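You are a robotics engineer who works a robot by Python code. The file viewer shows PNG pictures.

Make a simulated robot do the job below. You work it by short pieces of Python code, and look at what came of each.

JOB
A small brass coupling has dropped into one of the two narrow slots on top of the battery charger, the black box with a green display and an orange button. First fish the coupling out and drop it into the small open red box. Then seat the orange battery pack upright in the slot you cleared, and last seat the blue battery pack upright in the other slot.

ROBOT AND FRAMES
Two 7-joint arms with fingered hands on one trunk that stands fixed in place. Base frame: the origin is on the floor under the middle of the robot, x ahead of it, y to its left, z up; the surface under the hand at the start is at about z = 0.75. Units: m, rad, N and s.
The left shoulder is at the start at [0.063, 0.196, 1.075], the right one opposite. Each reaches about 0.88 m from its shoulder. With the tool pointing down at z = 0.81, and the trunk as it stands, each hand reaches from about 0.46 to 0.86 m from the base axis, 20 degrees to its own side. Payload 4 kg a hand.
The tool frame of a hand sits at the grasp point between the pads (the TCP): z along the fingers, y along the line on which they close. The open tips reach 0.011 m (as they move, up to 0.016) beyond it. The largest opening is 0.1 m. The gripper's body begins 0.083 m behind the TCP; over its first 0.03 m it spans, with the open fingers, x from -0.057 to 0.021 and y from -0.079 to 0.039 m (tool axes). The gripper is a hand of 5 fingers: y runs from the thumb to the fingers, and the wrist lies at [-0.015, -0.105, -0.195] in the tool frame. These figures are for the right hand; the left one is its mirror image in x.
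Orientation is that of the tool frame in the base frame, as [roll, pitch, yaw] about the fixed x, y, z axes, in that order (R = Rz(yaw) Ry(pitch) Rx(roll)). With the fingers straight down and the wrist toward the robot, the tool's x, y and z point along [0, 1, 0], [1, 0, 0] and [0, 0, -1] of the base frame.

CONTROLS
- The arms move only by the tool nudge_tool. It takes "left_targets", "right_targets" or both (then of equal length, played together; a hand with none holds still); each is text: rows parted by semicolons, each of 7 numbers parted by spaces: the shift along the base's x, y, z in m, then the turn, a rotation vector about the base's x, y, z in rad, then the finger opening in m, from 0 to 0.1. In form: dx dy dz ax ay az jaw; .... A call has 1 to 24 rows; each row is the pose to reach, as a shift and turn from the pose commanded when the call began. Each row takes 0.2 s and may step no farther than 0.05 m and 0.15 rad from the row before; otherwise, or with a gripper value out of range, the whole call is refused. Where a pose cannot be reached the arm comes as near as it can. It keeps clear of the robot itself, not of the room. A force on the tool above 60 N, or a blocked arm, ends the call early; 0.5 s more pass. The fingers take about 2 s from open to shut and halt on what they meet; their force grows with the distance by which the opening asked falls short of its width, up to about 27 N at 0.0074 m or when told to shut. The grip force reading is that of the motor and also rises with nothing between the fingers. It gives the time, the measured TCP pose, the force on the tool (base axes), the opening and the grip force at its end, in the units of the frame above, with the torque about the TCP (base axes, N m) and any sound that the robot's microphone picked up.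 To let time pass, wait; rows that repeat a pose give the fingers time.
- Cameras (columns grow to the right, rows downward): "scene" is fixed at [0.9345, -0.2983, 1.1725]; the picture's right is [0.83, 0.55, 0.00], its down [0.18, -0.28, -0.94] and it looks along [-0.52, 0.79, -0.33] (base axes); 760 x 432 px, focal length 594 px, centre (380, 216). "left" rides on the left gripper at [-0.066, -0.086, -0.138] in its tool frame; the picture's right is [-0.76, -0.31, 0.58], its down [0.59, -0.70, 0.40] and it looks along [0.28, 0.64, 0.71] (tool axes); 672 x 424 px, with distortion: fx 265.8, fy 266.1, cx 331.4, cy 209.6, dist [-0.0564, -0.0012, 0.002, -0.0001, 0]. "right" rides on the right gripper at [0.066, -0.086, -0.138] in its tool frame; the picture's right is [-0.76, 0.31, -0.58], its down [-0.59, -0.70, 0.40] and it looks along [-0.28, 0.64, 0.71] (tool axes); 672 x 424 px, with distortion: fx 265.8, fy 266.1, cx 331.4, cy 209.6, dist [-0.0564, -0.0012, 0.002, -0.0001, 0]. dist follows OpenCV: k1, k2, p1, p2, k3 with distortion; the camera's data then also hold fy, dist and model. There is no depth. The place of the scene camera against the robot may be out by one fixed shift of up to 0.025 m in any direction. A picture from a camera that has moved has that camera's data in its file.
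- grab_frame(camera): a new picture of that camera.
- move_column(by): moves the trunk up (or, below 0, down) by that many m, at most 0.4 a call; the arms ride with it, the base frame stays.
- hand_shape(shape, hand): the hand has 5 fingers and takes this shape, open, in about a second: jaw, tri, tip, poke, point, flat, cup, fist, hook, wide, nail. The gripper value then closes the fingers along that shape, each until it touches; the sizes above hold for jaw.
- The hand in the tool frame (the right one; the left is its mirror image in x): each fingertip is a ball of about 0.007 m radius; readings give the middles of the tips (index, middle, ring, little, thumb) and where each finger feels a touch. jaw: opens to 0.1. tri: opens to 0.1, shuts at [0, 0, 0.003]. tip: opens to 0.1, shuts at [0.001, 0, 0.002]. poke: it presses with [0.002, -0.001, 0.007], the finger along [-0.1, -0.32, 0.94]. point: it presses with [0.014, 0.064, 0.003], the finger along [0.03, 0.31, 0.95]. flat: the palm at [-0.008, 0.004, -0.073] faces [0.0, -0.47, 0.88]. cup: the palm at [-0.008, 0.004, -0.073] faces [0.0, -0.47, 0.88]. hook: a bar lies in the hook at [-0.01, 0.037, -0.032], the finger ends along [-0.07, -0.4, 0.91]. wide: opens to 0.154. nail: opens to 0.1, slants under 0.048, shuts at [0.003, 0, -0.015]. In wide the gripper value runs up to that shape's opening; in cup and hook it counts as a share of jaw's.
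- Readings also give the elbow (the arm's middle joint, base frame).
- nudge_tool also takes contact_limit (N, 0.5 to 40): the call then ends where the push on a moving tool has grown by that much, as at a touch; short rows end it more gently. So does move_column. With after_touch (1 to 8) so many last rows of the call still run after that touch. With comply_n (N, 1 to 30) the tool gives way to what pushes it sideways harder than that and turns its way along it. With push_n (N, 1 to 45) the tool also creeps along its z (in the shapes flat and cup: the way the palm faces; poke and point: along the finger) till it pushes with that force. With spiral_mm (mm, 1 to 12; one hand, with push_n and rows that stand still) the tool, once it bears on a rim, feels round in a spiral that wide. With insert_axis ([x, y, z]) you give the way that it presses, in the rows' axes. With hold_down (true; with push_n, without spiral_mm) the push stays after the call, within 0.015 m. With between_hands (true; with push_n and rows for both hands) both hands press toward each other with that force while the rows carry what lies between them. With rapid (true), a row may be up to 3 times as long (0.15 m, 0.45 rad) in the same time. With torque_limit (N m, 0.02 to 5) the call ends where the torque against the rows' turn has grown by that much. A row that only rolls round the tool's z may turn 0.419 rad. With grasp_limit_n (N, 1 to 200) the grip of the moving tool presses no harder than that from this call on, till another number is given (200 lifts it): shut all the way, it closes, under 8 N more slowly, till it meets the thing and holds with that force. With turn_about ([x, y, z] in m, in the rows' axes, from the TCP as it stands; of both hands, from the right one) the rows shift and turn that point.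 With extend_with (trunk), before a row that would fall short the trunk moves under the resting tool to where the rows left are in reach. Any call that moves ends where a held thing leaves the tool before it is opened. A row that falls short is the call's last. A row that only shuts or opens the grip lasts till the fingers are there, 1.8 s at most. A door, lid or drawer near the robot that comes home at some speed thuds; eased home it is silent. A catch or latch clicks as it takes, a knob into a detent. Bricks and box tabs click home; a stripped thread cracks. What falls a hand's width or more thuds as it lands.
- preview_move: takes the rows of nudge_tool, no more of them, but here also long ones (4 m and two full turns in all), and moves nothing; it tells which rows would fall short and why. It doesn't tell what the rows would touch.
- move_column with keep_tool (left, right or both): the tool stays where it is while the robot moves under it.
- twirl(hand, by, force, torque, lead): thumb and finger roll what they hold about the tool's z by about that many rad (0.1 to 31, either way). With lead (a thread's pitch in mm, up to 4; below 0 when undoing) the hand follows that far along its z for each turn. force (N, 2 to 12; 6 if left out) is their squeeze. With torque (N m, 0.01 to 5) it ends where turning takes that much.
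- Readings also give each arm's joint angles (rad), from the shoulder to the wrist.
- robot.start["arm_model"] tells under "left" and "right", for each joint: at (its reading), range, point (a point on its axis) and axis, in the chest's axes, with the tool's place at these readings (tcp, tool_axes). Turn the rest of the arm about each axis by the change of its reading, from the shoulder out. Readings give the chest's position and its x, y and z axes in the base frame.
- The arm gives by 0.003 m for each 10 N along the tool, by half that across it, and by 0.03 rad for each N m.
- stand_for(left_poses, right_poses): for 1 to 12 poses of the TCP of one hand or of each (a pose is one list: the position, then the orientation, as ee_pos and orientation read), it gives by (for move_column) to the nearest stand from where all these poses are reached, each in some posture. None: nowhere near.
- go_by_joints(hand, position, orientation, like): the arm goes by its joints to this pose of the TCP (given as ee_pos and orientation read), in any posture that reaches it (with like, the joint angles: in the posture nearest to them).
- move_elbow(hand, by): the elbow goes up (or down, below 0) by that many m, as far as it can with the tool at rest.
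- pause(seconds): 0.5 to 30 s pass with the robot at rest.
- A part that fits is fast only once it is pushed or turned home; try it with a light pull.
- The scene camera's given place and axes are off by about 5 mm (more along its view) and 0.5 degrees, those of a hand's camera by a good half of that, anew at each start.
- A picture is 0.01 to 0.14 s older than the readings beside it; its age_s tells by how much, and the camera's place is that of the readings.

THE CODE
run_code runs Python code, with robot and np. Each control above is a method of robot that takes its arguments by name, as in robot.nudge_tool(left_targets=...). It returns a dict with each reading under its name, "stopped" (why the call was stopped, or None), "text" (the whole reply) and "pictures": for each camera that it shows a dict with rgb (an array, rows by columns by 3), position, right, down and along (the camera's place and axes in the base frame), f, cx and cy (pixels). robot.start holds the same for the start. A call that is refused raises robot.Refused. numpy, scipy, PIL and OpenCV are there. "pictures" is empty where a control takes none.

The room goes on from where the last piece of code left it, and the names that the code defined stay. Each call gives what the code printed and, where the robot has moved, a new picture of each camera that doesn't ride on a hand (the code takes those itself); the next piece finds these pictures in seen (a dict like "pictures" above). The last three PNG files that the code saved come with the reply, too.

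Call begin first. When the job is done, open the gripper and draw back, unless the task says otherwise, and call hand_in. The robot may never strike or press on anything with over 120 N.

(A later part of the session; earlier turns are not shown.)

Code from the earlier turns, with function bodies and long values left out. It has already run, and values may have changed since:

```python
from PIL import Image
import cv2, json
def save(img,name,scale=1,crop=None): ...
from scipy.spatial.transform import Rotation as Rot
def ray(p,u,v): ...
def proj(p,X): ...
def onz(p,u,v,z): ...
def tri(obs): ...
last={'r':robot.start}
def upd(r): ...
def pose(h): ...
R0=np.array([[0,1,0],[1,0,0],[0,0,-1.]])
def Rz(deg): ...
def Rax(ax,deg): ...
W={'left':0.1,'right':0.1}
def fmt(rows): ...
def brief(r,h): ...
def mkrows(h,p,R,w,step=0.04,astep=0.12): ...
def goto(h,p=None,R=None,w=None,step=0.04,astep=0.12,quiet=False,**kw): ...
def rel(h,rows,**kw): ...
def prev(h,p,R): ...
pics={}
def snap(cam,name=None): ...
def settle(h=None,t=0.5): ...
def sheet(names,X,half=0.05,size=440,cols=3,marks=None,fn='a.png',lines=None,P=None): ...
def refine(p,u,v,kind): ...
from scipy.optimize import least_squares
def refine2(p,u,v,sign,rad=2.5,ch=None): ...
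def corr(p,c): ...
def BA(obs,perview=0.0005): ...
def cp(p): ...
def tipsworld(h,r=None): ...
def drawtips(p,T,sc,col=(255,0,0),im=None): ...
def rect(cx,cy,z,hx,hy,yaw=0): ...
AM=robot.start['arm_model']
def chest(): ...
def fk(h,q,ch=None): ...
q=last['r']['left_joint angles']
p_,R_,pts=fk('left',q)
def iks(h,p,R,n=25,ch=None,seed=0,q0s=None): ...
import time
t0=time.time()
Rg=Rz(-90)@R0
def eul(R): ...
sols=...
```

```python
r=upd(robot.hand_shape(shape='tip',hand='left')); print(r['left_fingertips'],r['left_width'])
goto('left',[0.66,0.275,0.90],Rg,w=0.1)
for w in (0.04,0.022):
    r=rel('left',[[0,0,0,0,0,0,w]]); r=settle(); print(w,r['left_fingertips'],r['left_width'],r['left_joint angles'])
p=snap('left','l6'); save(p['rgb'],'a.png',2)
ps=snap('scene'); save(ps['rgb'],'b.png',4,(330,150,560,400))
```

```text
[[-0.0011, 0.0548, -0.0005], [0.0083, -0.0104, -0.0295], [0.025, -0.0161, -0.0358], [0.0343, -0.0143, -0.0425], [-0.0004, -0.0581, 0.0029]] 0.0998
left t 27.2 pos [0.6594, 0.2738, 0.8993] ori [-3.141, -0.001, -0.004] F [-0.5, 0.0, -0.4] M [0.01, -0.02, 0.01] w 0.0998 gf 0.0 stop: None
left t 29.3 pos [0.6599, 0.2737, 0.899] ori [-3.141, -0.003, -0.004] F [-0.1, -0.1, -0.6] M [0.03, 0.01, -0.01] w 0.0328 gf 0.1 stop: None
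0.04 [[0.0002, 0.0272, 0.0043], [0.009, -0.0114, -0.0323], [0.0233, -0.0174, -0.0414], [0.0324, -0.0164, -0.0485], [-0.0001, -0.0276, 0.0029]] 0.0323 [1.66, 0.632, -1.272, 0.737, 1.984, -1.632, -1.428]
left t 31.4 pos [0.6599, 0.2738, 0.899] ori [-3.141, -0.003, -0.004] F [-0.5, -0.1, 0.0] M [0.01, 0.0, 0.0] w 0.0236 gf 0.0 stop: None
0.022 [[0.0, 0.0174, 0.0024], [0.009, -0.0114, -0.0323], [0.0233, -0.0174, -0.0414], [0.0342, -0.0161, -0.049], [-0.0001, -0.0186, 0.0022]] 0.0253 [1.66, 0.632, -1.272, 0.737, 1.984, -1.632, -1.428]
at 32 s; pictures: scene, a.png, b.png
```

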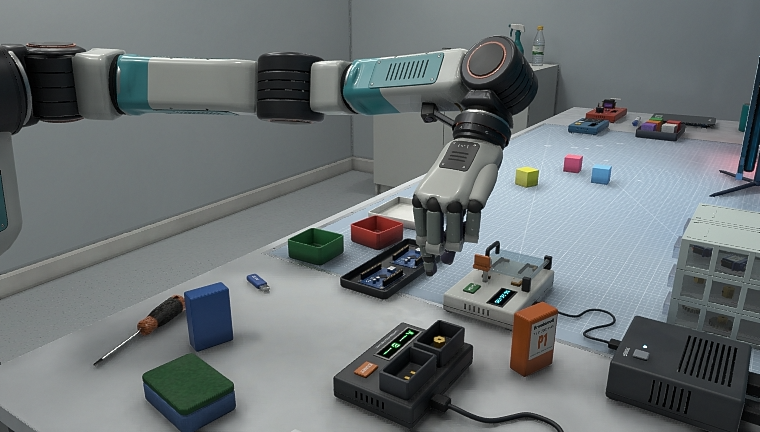

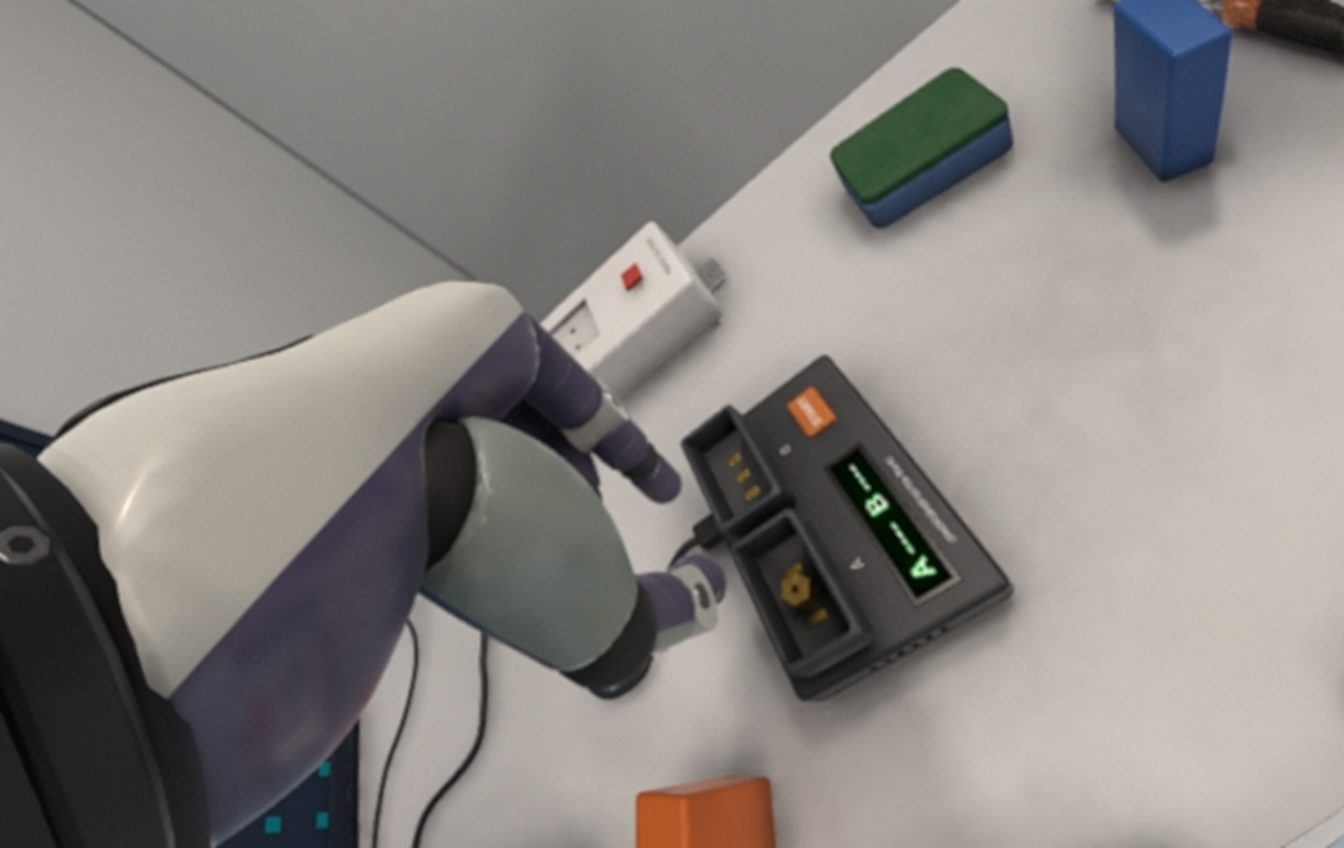

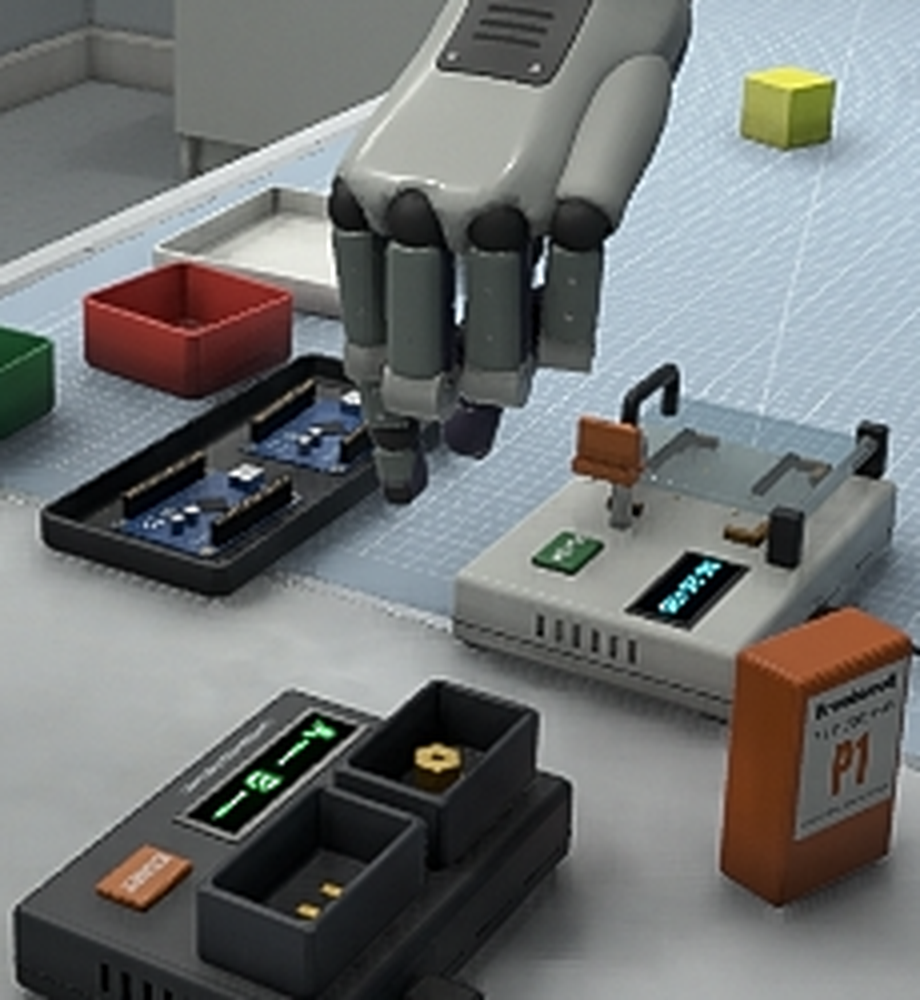

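```python
goto('left',[0.66,0.275,0.96],Rg,w=0.019)
prev('right',[0.53,0.15,0.92],Rz(40)@R0)
goto('right',[0.53,0.0,0.96],Rz(20)@R0,w=0.05)
goto('right',[0.53,0.15,0.92],Rz(40)@R0); r=settle('right')
print(r['left_fingertips'],r['left_width'],r['left_ee_pos'])
p=snap('right','r4'); save(p['rgb'],'a.png',2)
```

```text
left t 32.9 pos [0.6612, 0.2747, 0.9634] ori [-3.141, -0.003, -0.002] F [0.0, 0.2, -0.1] M [0.0, 0.01, 0.02] w 0.0224 gf 14.7 stop: None
every row is in reach
right fingertips at the last pose, as now bent (base frame): [[0.567, 0.189, 0.918], [0.579, 0.178, 0.914], [0.59, 0.165, 0.918], [0.597, 0.151, 0.939], [0.484, 0.112, 0.915]]
right t 34.8 pos [0.5285, -0.0013, 0.9562] ori [-3.14, 0.005, 1.926] F [-0.8, -0.5, -0.3] M [0.02, 0.0, 0.02] w 0.0499 gf 0.0 stop: None
right t 36.9 pos [0.5315, 0.1503, 0.9238] ori [3.14, -0.009, 2.268] F [0.5, 0.0, -0.1] M [0.0, -0.03, 0.01] w 0.0511 gf 0.1 stop: None
right t 37.4 pos [0.5294, 0.1508, 0.9217] ori [3.14, -0.009, 2.268] F [-0.6, 0.4, 0.3] M [0.01, -0.01, 0.03] w 0.0511 gf 0.1 stop: None
[[-0.001, 0.0154, 0.0038], [0.0094, -0.0106, -0.0325], [0.0229, -0.0168, -0.0412], [0.0343, -0.0157, -0.0492], [-0.0004, -0.0173, 0.0025]] 0.0188 [0.6596, 0.2743, 0.9636]
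at 37 s; pictures: scene, a.png
```

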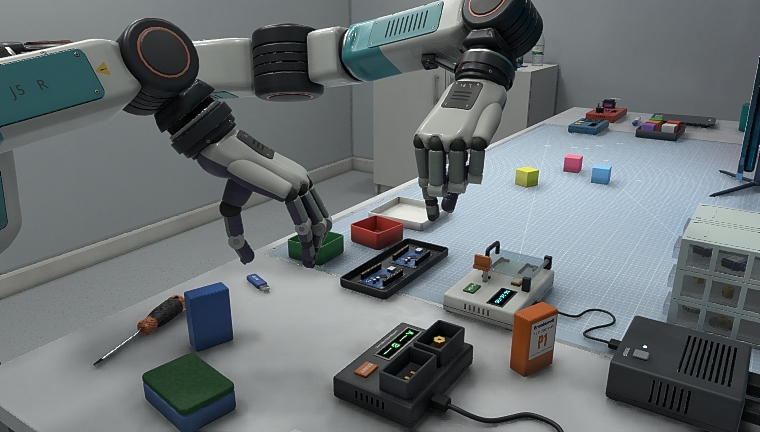

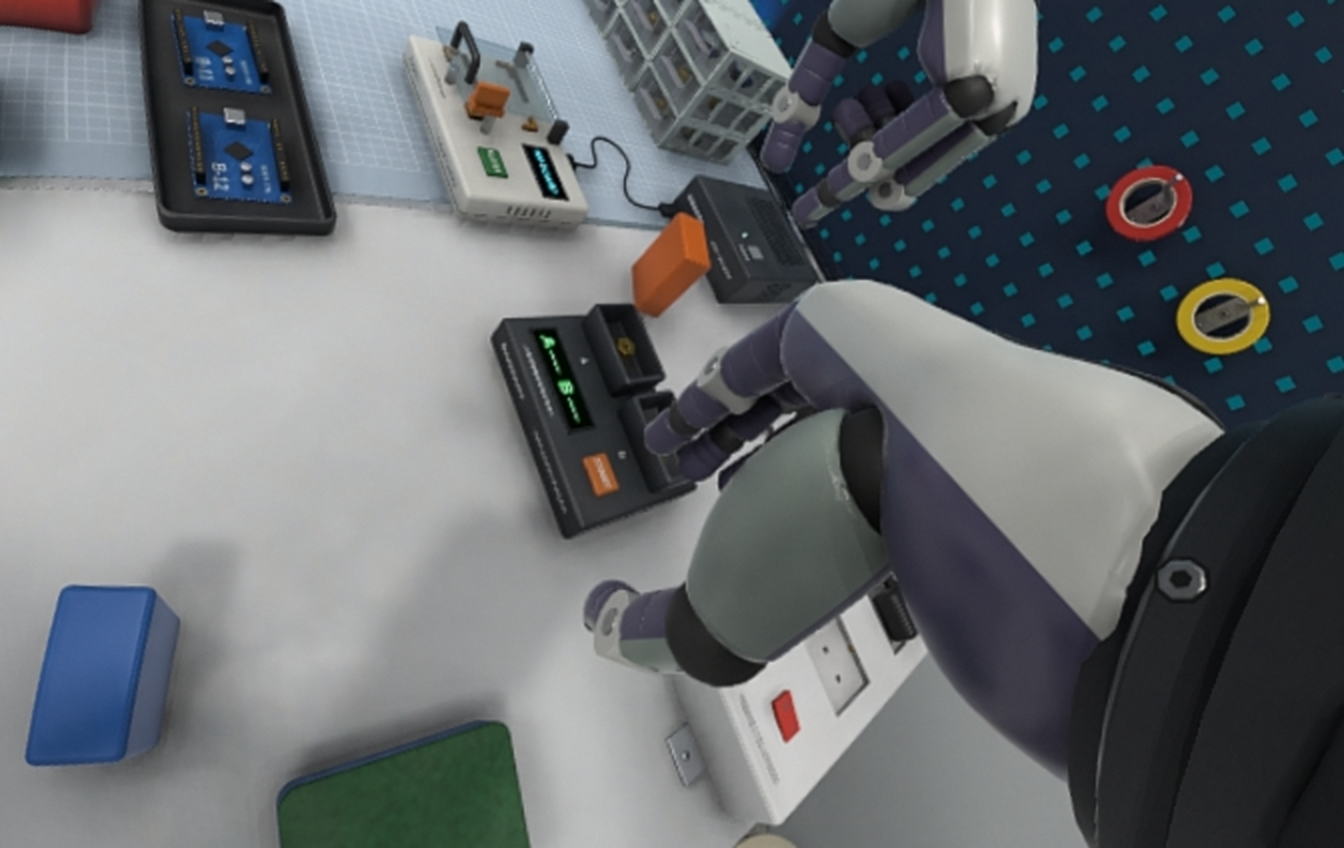

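```python
def rectify(p,O,U,V,ur,vr,s=8000,gam=0.7):
    us=np.arange(ur[0],ur[1],1/s); vs=np.arange(vr[1],vr[0],-1/s)
    UU,VV=np.meshgrid(us,vs)
    X=np.array(O)+UU[...,None]*np.array(U)+VV[...,None]*np.array(V)
    q=proj(p,X.reshape(-1,3)).reshape(*UU.shape,2).astype(np.float32)
    im=cv2.remap(np.asarray(p['rgb']).astype(np.uint8),q[...,0],q[...,1],cv2.INTER_CUBIC)
    im=(255*(im/255.)**gam).astype(np.uint8).copy()
    def px(u,v): return (int(round((u-ur[0])*s)),int(round((vr[1]-v)*s)))
    return im,px
def grid(im,px,ur,vr,st=0.01,col=(255,255,0)):
    for u in np.arange(np.ceil(ur[0]/st)*st,ur[1],st):
        for v in np.arange(np.ceil(vr[0]/st)*st,vr[1],st): cv2.circle(im,px(u,v),1,col,-1)
        cv2.putText(im,'%d'%round(u*1000),(px(u,vr[0])[0]-12,im.shape[0]-4),0,0.4,col,1)
    for v in np.arange(np.ceil(vr[0]/st)*st,vr[1],st): cv2.putText(im,'%d'%round(v*1000),(0,px(0,v)[1]+4),0,0.4,col,1)
tp,Rl=pose('left')
ur,vr=(-0.06,0.06),(-0.025,0.07)
im,px=rectify(cp(pics['r4']),tp,[0,-1,0],[0,0,1],ur,vr); grid(im,px,ur,vr)
for t in np.array(last['r']['left_fingertips'])[[0,4]]: cv2.circle(im,px(t[1],-t[2]),56,(0,255,0),1)
zf=-0.012
for a,b in [((-0.027,zf+0.02),(-0.027,zf)),((-0.027,zf),(0.027,zf)),((0.027,zf+0.02),(0.027,zf)),((-0.0065,zf),(-0.0065,zf+0.013)),((0.0065,zf),(0.0065,zf+0.013)),((-0.0065,zf+.013),(0.0065,zf+0.013))]:
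    cv2.line(im,px(*a),px(*b),(255,0,0),1)
Image.fromarray(im).save('a.png')
```

```text
at 37 s; pictures: a.png
```

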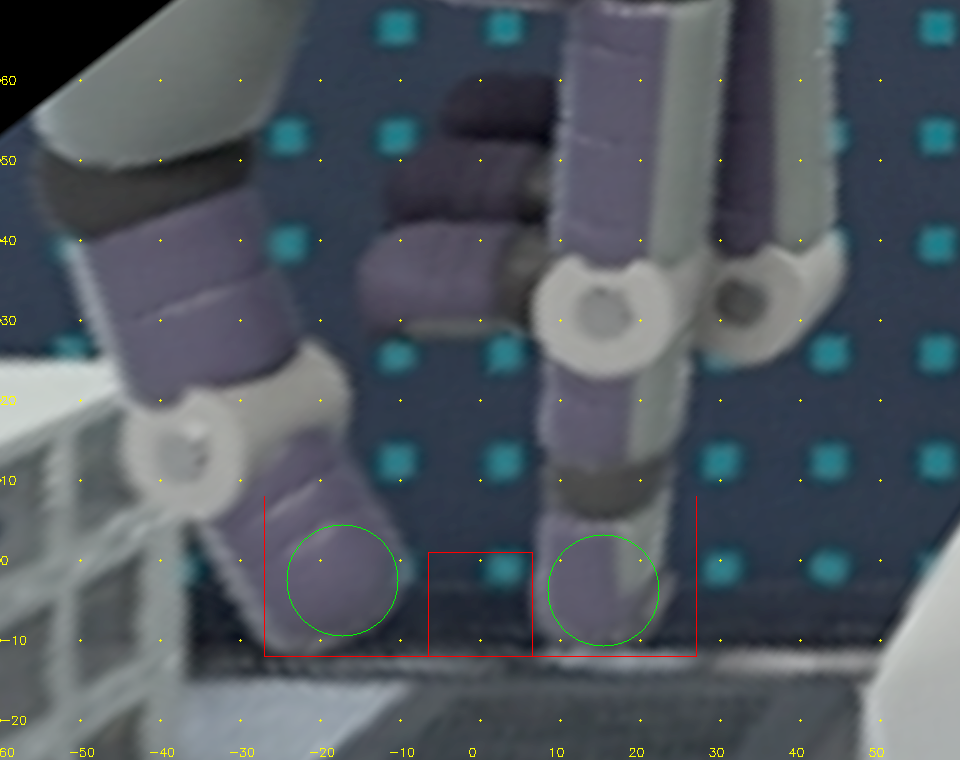

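```python
cam=cp(pics['r4'])['position']
tgt=np.array([0.63,0.25,0.95])
xv=tgt+[0,0,0.01]-cam; xv/=np.linalg.norm(xv)
yv=np.cross([0,0,-1],xv); yv/=np.linalg.norm(yv); zv=np.cross(xv,yv)
Rv=np.stack([xv,yv,zv],1); print(Rv)
prev('left',tgt,Rv)
goto('left',tgt,Rv,w=0.017); r=settle('left')
def profile(name):
    p=snap('right',name); tp,Rl=pose('left')
    ur,vr=(-0.055,0.045),(-0.02,0.06)
    im,px=rectify(cp(p),tp,Rl[:,1],-Rl[:,2],ur,vr,s=7000); grid(im,px,ur,vr)
    for t in np.array(last['r']['left_fingertips'])[[0,4]]: cv2.circle(im,px(t[1],-t[2]),49,(0,255,0),1)
    print(last['r']['left_fingertips'],last['r']['left_width'])
    return im
im1=profile('r5')
r=upd(robot.hand_shape(shape='nail',hand='left'))
rel('left',[[0,0,0,0,0,0,0.02]]); settle()
im2=profile('r6')
Image.fromarray(np.hstack([im1,im2])).save('a.png')
```

```text
[[ 0.8185  0.4544 -0.3516]
 [ 0.4175 -0.8908 -0.1793]
 [-0.3947  0.     -0.9188]]
every row is in reach
left fingertips at the last pose, as now bent (base frame): [[0.637, 0.235, 0.944], [0.645, 0.27, 0.972], [0.657, 0.283, 0.975], [0.669, 0.288, 0.978], [0.623, 0.265, 0.944]]
left t 39.2 pos [0.632, 0.2501, 0.946] ori [3.139, 0.406, 0.47] F [-0.4, -0.2, -0.5] M [-0.03, -0.01, -0.02] w 0.0175 gf 0.1 stop: None
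left t 39.7 pos [0.6316, 0.2514, 0.9471] ori [3.141, 0.405, 0.471] F [-0.6, -0.1, 0.3] M [-0.03, 0.02, -0.02] w 0.0175 gf 0.0 stop: None
[[-0.0014, 0.0146, 0.003], [0.0094, -0.0106, -0.0325], [0.0229, -0.0168, -0.0412], [0.0343, -0.0157, -0.0492], [0.0008, -0.0162, 0.0031]] 0.0175
left t 42.9 pos [0.6314, 0.2506, 0.9465] ori [3.14, 0.405, 0.469] F [0.4, -1.0, -0.4] M [0.01, 0.0, -0.02] w 0.0201 gf 0.1 stop: None
[[-0.0031, 0.018, -0.0151], [0.0085, -0.0113, -0.0321], [0.0229, -0.0168, -0.0412], [0.0336, -0.0163, -0.0489], [-0.003, -0.0181, -0.0147]] 0.0208
at 43 s; pictures: scene, a.png
```

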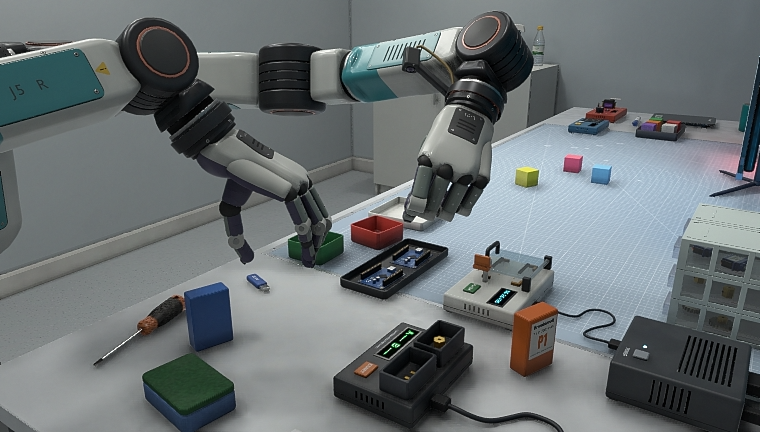

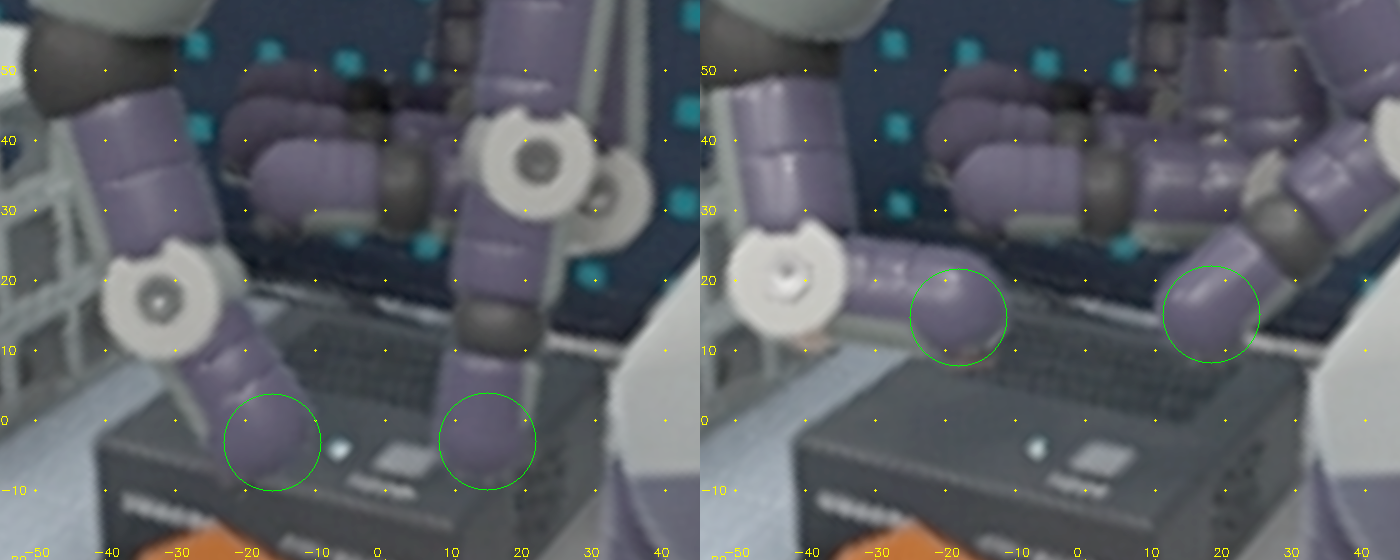

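```python
r=upd(robot.hand_shape(shape='tip',hand='left'))
goto('left',[0.66,0.275,0.94],Rg,w=0.018)
PC={n:cp(p) for n,p in pics.items()}
def planes(names,z,O=(0.663,0.275),ur=(-0.022,0.022),vr=(-0.036,0.036),s=6000,st=0.01):
    ims=[]
    for n in names:
        im,px=rectify(PC[n],[O[0],O[1],z],[1,0,0],[0,1,0],ur,vr,s=s,gam=0.6); grid(im,px,ur,vr,st)
        cv2.putText(im,'%s %.4f'%(n,z),(30,14),0,0.5,(255,0,0),1); ims.append(im)
    return np.hstack(ims)
names=['r1','r3','l2','l3','l4','l5']
Image.fromarray(np.vstack([planes(names,0.8075),planes(names,0.7872)])).save('a.png')
Image.fromarray(np.vstack([planes(names+['s0'],z,ur=(-0.012,0.012),vr=(-0.012,0.012),s=9000,st=0.005) for z in (0.799,0.801,0.803)])).save('b.png')
```

```text
left t 46.8 pos [0.6608, 0.2747, 0.9407] ori [-3.139, 0.002, -0.002] F [0.2, 0.4, 0.4] M [0.02, -0.01, -0.02] w 0.0183 gf 0.1 stop: None
at 47 s; pictures: scene, a.png, b.png
```

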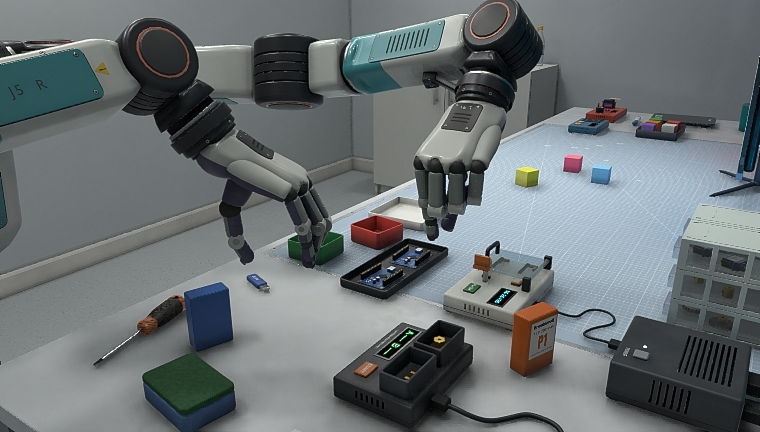

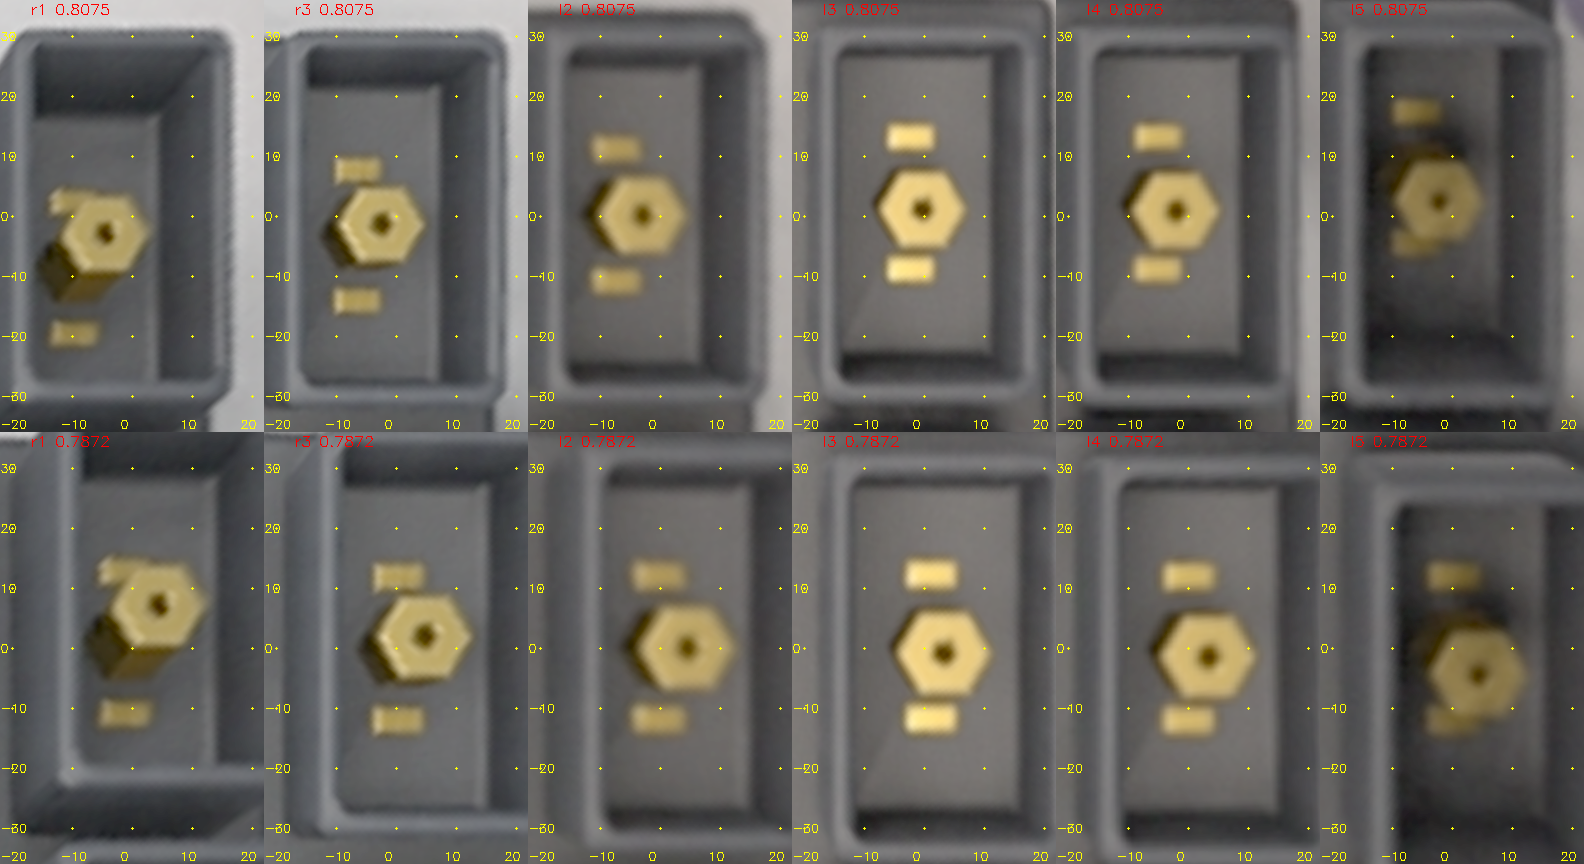

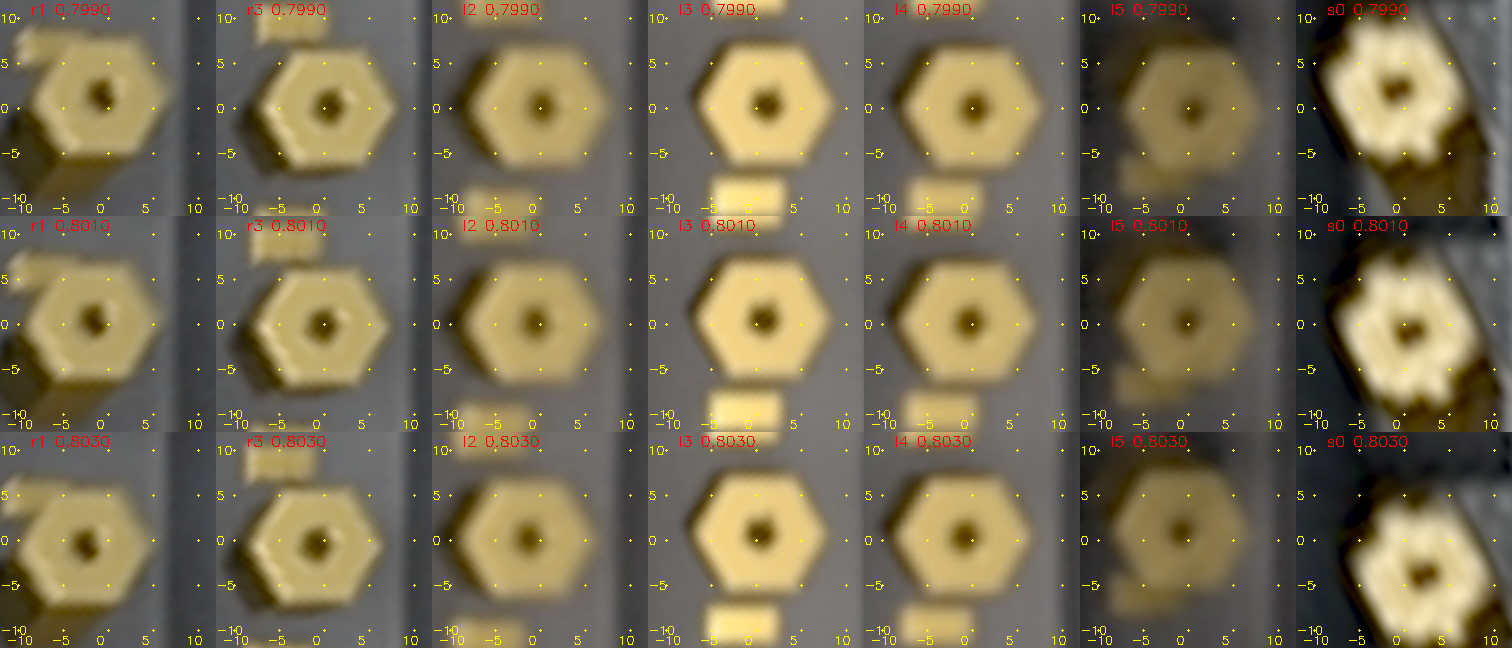

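```python
from scipy.spatial import ConvexHull
def boxpts(b):
    cx,cy,z0,L,Wd,H,yaw=b[:7]
    R=Rz(np.degrees(yaw))
    if len(b)>7: R=Rot.from_rotvec([b[7],b[8],0]).as_matrix()@R
    return np.array([[i*L/2,j*Wd/2,k*H] for i in(-1,1) for j in (-1,1) for k in (0,1)])@R.T+[cx,cy,z0]
def rboxpts(b,r=0.002):
    bb=np.array(b,float).copy(); P=boxpts(bb); c=P.mean(0)
    ax=np.array([P[4]-P[0],P[2]-P[0],P[1]-P[0]]); ax/=np.linalg.norm(ax,axis=1)[:,None]
    out=[]
    dirs=np.array([[1,0,0],[0,1,0],[0,0,1],[.707,.707,0],[.707,0,.707],[0,.707,.707],[.577,.577,.577]])
    for p in P:
        sg=np.sign(ax@(p-c)); q=p-r*(sg@ax); out+=list(q+r*(dirs*sg)@ax)
    return np.array(out)
def boxlines(b):
    P=boxpts(b); return [P[[0,2,6,4,0]],P[[1,3,7,5,1]],P[[0,1]],P[[2,3]],P[[4,5]],P[[6,7]]]
def colmask(p,col):
    im=np.asarray(p['rgb']).astype(np.float32); im=cv2.resize(im,None,fx=4,fy=4,interpolation=cv2.INTER_CUBIC)
    R_,G,B=im[...,0],im[...,1],im[...,2]
    if col=='o': return ((R_-B)>48)&(R_>1.35*G)
    if col=='b': return ((B-R_)>30)&(B>1.2*G)
def outline(p,col,X):
    m=colmask(p,col).astype(np.uint8); c=proj(p,X)[0]*4
    cs,_=cv2.findContours(m,cv2.RETR_EXTERNAL,cv2.CHAIN_APPROX_NONE)
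    cs=[k for k in cs if len(k)>150]
    k=max(cs,key=lambda k:cv2.pointPolygonTest(k,(float(c[0]),float(c[1])),True))
    return (k[::6,0]+0.5)/4-0.5
def norm_(p,uv):
    if 'dist' not in p: return np.array(uv)
    K=np.array([[p['f'],0,p['cx']],[0,p['fy'],p['cy']],[0,0,1]])
    return cv2.undistortPointsIter(np.array(uv,float)[:,None],K,np.array(p['dist']),None,K,(3,50,1e-9))[:,0]
def fitbox(views,col,b0,free=None,P=None):
    P=P or PC; b0=np.array(b0,float); X=boxpts(b0).mean(0)
    free=list(range(len(b0))) if free is None else free
    O={n:norm_(P[n],outline(P[n],col,X)) for n in views}
    Q={n:{k:v for k,v in P[n].items() if k!='dist'} for n in views}
    def f(x):
        b=b0.copy(); b[free]=x; pts=rboxpts(b); res=[]
        for n in views:
            eq=ConvexHull(proj(Q[n],pts)).equations
            res.append((O[n]@eq[:,:2].T+eq[:,2]).max(1))
        return np.concatenate(res)
    s_=least_squares(f,b0[free],loss='soft_l1',f_scale=1,x_scale=0.01,diff_step=1e-4)
    s_=least_squares(f,s_.x,loss='cauchy',f_scale=0.5,x_scale=0.01,diff_step=1e-4)
    b=b0.copy(); b[free]=s_.x; print(b,'yaw',np.degrees(b[6]),'med',np.median(np.abs(s_.fun))); return b
bo=fitbox(['r0','r1','r2','r3','r4','l1','l2','l3','s0'],'o',[0.752,0.35,0.75,0.052,0.026,0.078,np.radians(75)])
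bb=fitbox(['l0','l6','r4','s0','l5'],'b',[0.39,0.165,0.75,0.052,0.026,0.078,np.radians(65)])
sheet(['r1','r2','r3','l2','l3','s0'],boxpts(bo).mean(0),0.06,lines=boxlines(bo),P=PC)
sheet(['l0','l6','r4','s0','l5','l1'],boxpts(bb).mean(0),0.07,lines=boxlines(bb),P=PC,fn='b.png')
```

```text
[0.7518 0.3508 0.7558 0.0498 0.0248 0.076  1.1896] yaw 68.15742163619431 med 0.4093527168206492
[0.3799 0.1708 0.7567 0.0508 0.0234 0.0752 1.2192] yaw 69.85717497127423 med 1.000608521830685
at 47 s; pictures: a.png, b.png
```

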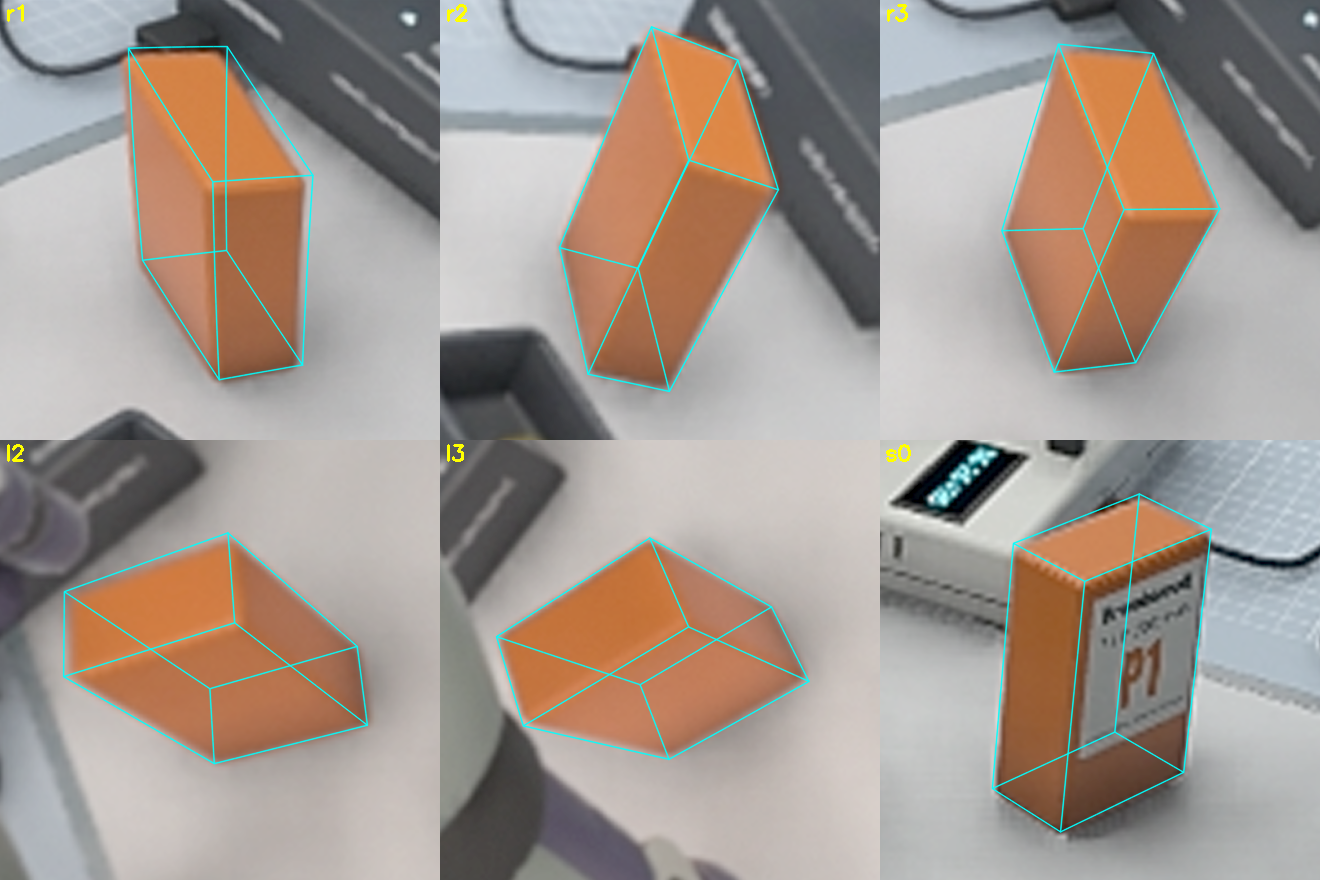

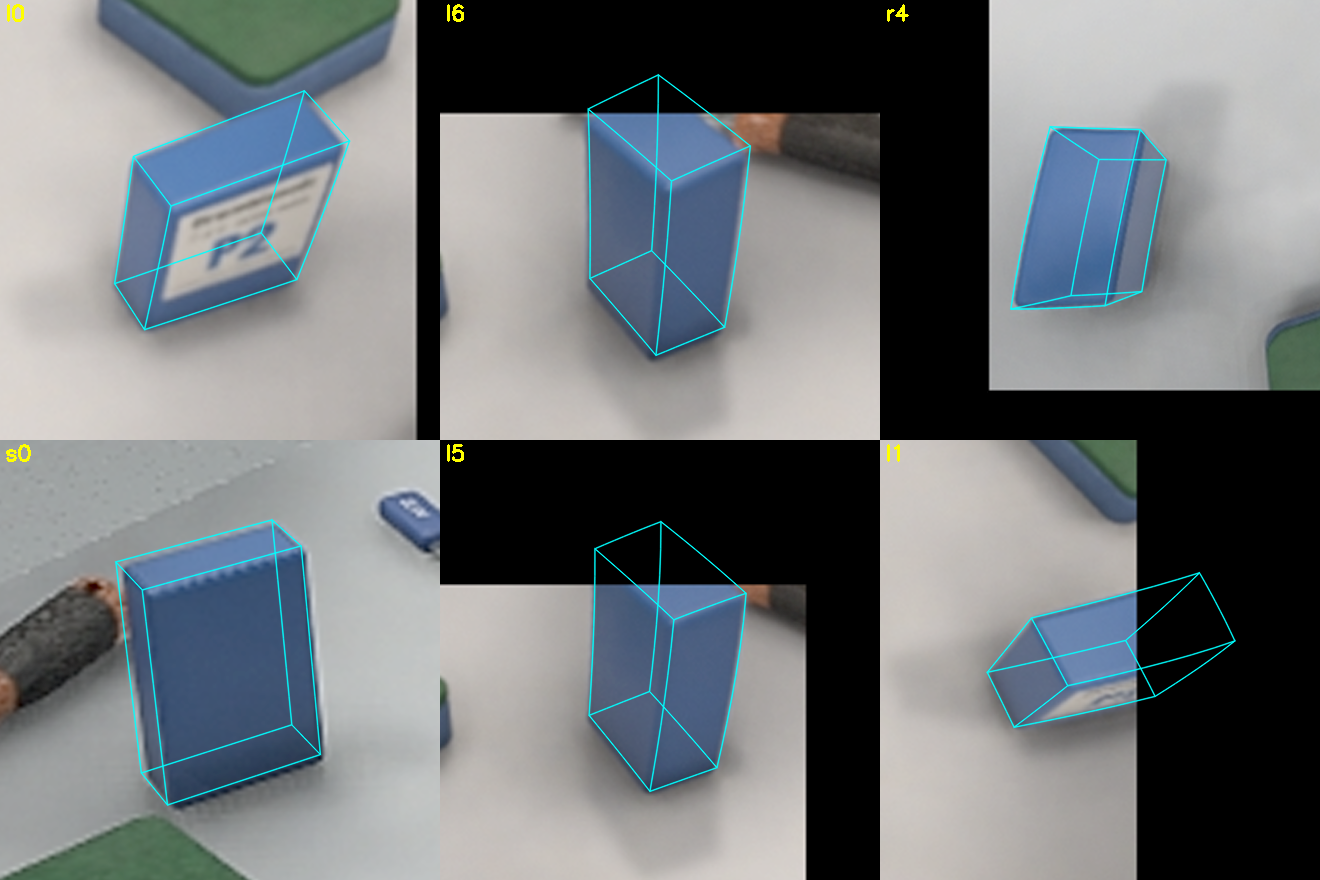

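```python
def fine(h,p,R,n=3,tol=0.0004):
    for i in range(n):
        goto(h,p,R,quiet=True); r=settle()
        a,b=pose(h); e=np.array(p)-a; er=Rot.from_matrix(R@b.T).as_rotvec()
        if np.abs(e).max()<tol and np.abs(er).max()<0.004: break
    brief(r,h); return r
def touches(r): 
    return [l_ for l_ in r['text'].split('\n') if any(k in l_ for k in('touch','sound','stop','mean','feel'))]
Rt=Rax([1,0,0],7)@Rg
goto('left',[0.663,0.275,0.86],Rt); r=settle()
T=np.array(r['left_fingertips']); print(T[[0,4]],r['left_width'],r['left_joint angles'])
off=T@Rt.T; print(off)
tg=np.array([0.663,0.275-0.0296,0.8065+0.007+0.008])-off[0]
fine('left',tg,Rt); print(tipsworld('left'))
p=snap('left','l7'); im=drawtips(cp(p),tipsworld('left')[[0,4]],5,(0,255,0)); Image.fromarray(im[1000:1900,1300:2200]).save('a.png')
p=snap('right','r7'); save(p['rgb'],'b.png',2)
```

```text
left t 48.6 pos [0.6632, 0.2732, 0.859] ori [-3.026, 0.002, -0.002] F [0.7, 0.2, 0.0] M [0.01, 0.0, 0.0] w 0.0182 gf 0.0 stop: None
[[-0.0017  0.0158  0.0036]
 [ 0.0002 -0.0184  0.0034]] 0.0182 [1.644, 0.616, -1.377, 0.768, 1.943, -1.552, -1.419]
[[-0.0017 -0.0152 -0.0055]
 [ 0.0091  0.0077  0.0335]
 [ 0.0229  0.0117  0.0429]
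 [ 0.0336  0.0102  0.0505]
 [ 0.0002  0.0187 -0.0011]]
left t 52.9 pos [0.6636, 0.2608, 0.8285] ori [-3.017, 0.004, 0.007] F [-0.3, -0.2, -0.6] M [0.0, 0.05, -0.02] w 0.0182 gf 0.0 stop: None
[[0.662  0.2456 0.823 ]
 [0.6728 0.2685 0.862 ]
 [0.6866 0.2725 0.8714]
 [0.6973 0.2711 0.8789]
 [0.6637 0.2795 0.8274]]
at 53 s; pictures: scene, a.png, b.png
```

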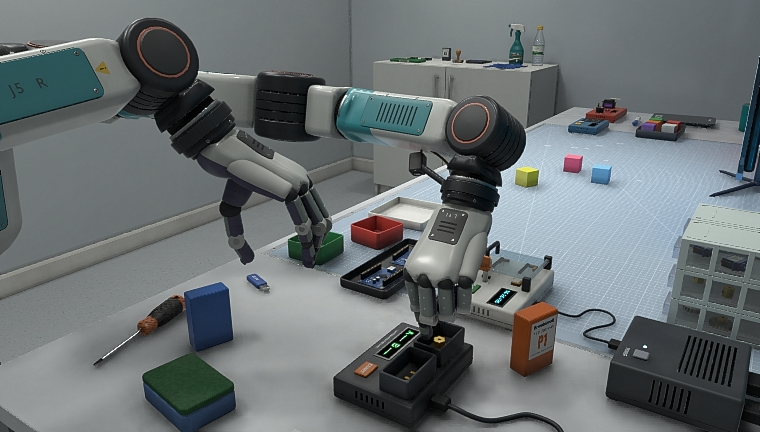

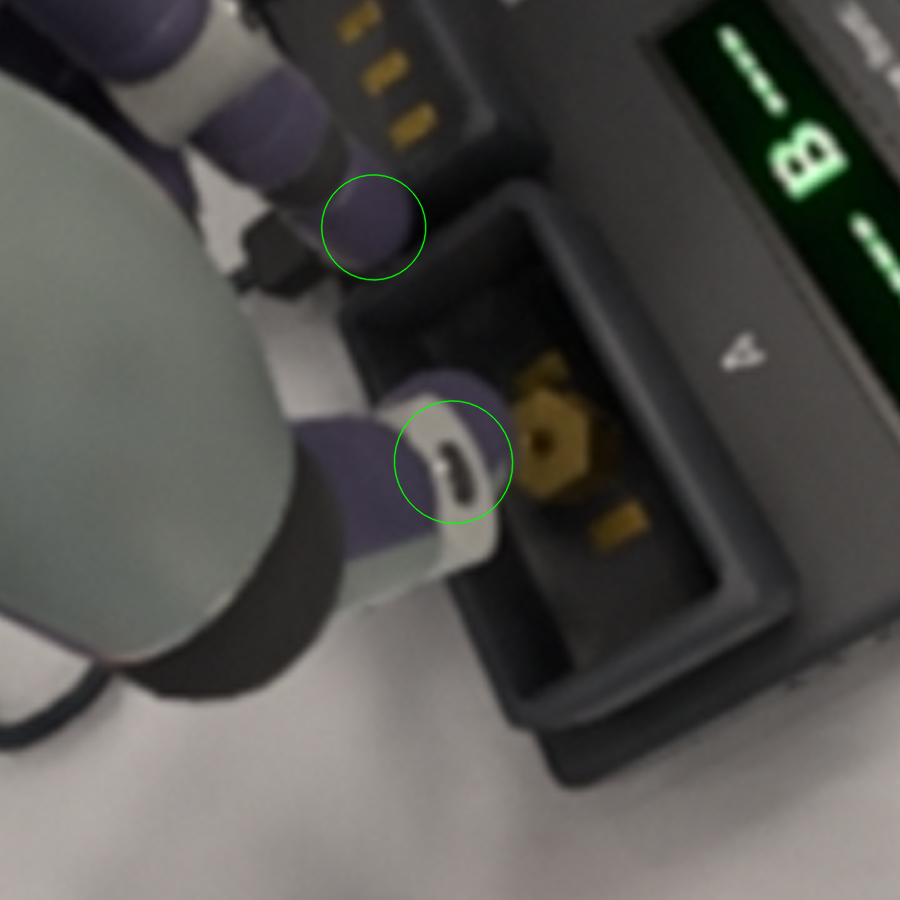

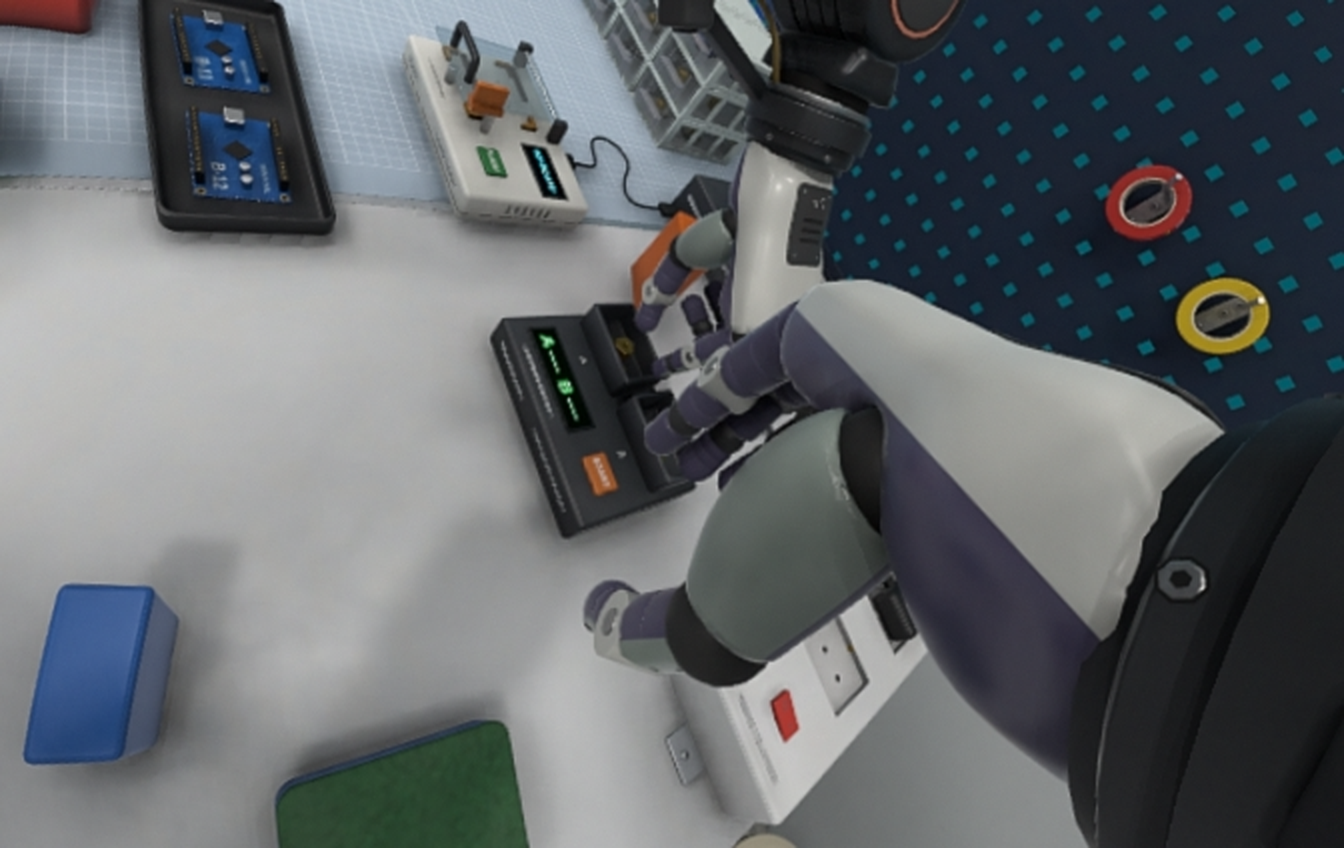

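```python
w=W['left']
r=rel('left',[[0.0005,0,-0.007,0,0,0,w]],contact_limit=2)
if not r['stopped']:
    r=rel('left',[[0,0,-0.0005*(i+1),0,0,0,w] for i in range(20)],contact_limit=2)
print(touches(r)); print(tipsworld('left')[[0,4]])
r=settle('left'); print(touches(r)); print(tipsworld('left')[[0,4]], r['left_fingertips'])
p=snap('left','l8'); im=drawtips(cp(p),tipsworld('left')[[0,4]],5,(0,255,0)); Image.fromarray(im[1000:1900,1300:2200]).save('a.png')
```

```text
left t 53.7 pos [0.6641, 0.2606, 0.8207] ori [-3.017, 0.004, 0.005] F [0.3, 0.0, -0.5] M [-0.03, -0.01, 0.03] w 0.0182 gf 0.1 stop: None
left t 56.9 pos [0.6665, 0.2591, 0.8156] ori [-3.017, 0.004, 0.005] F [-1.0, -0.6, 1.8] M [-0.02, -0.02, 0.0] w 0.0179 gf 0.1 stop: stopped in row 14 (left hand): the force on the tool changed by as much as was asked; the commanded pose now lies on the row's line, as far along as the tool got
['left_touch: [[-0.0019, 0.017, 0.0087], -, -, -, -]', "stopped in row 14 (left hand): the force on the tool changed by as much as was asked; the commanded pose now lies on the row's line, as far along as the tool got"]
[[0.6649 0.2439 0.8101]
 [0.6666 0.2778 0.8145]]
left t 57.4 pos [0.6665, 0.2592, 0.8156] ori [-3.017, 0.004, 0.005] F [0.2, -0.1, 1.8] M [-0.04, -0.03, 0.0] w 0.0179 gf 0.0 stop: None
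['left_mean force: [-0.26, -0.35, 1.68]', 'left_touch: [[-0.0004, 0.0171, 0.0091], -, -, -, -]', 'right_mean force: [-0.53, -0.21, -0.01]']
[[0.6649 0.244  0.8101]
 [0.6666 0.2779 0.8145]] [[-0.0017, 0.0158, 0.0036], [0.0091, -0.0117, -0.0323], [0.0229, -0.0168, -0.0412], [0.0336, -0.0163, -0.0489], [0.0002, -0.0184, 0.0034]]
at 57 s; pictures: scene, a.png
```

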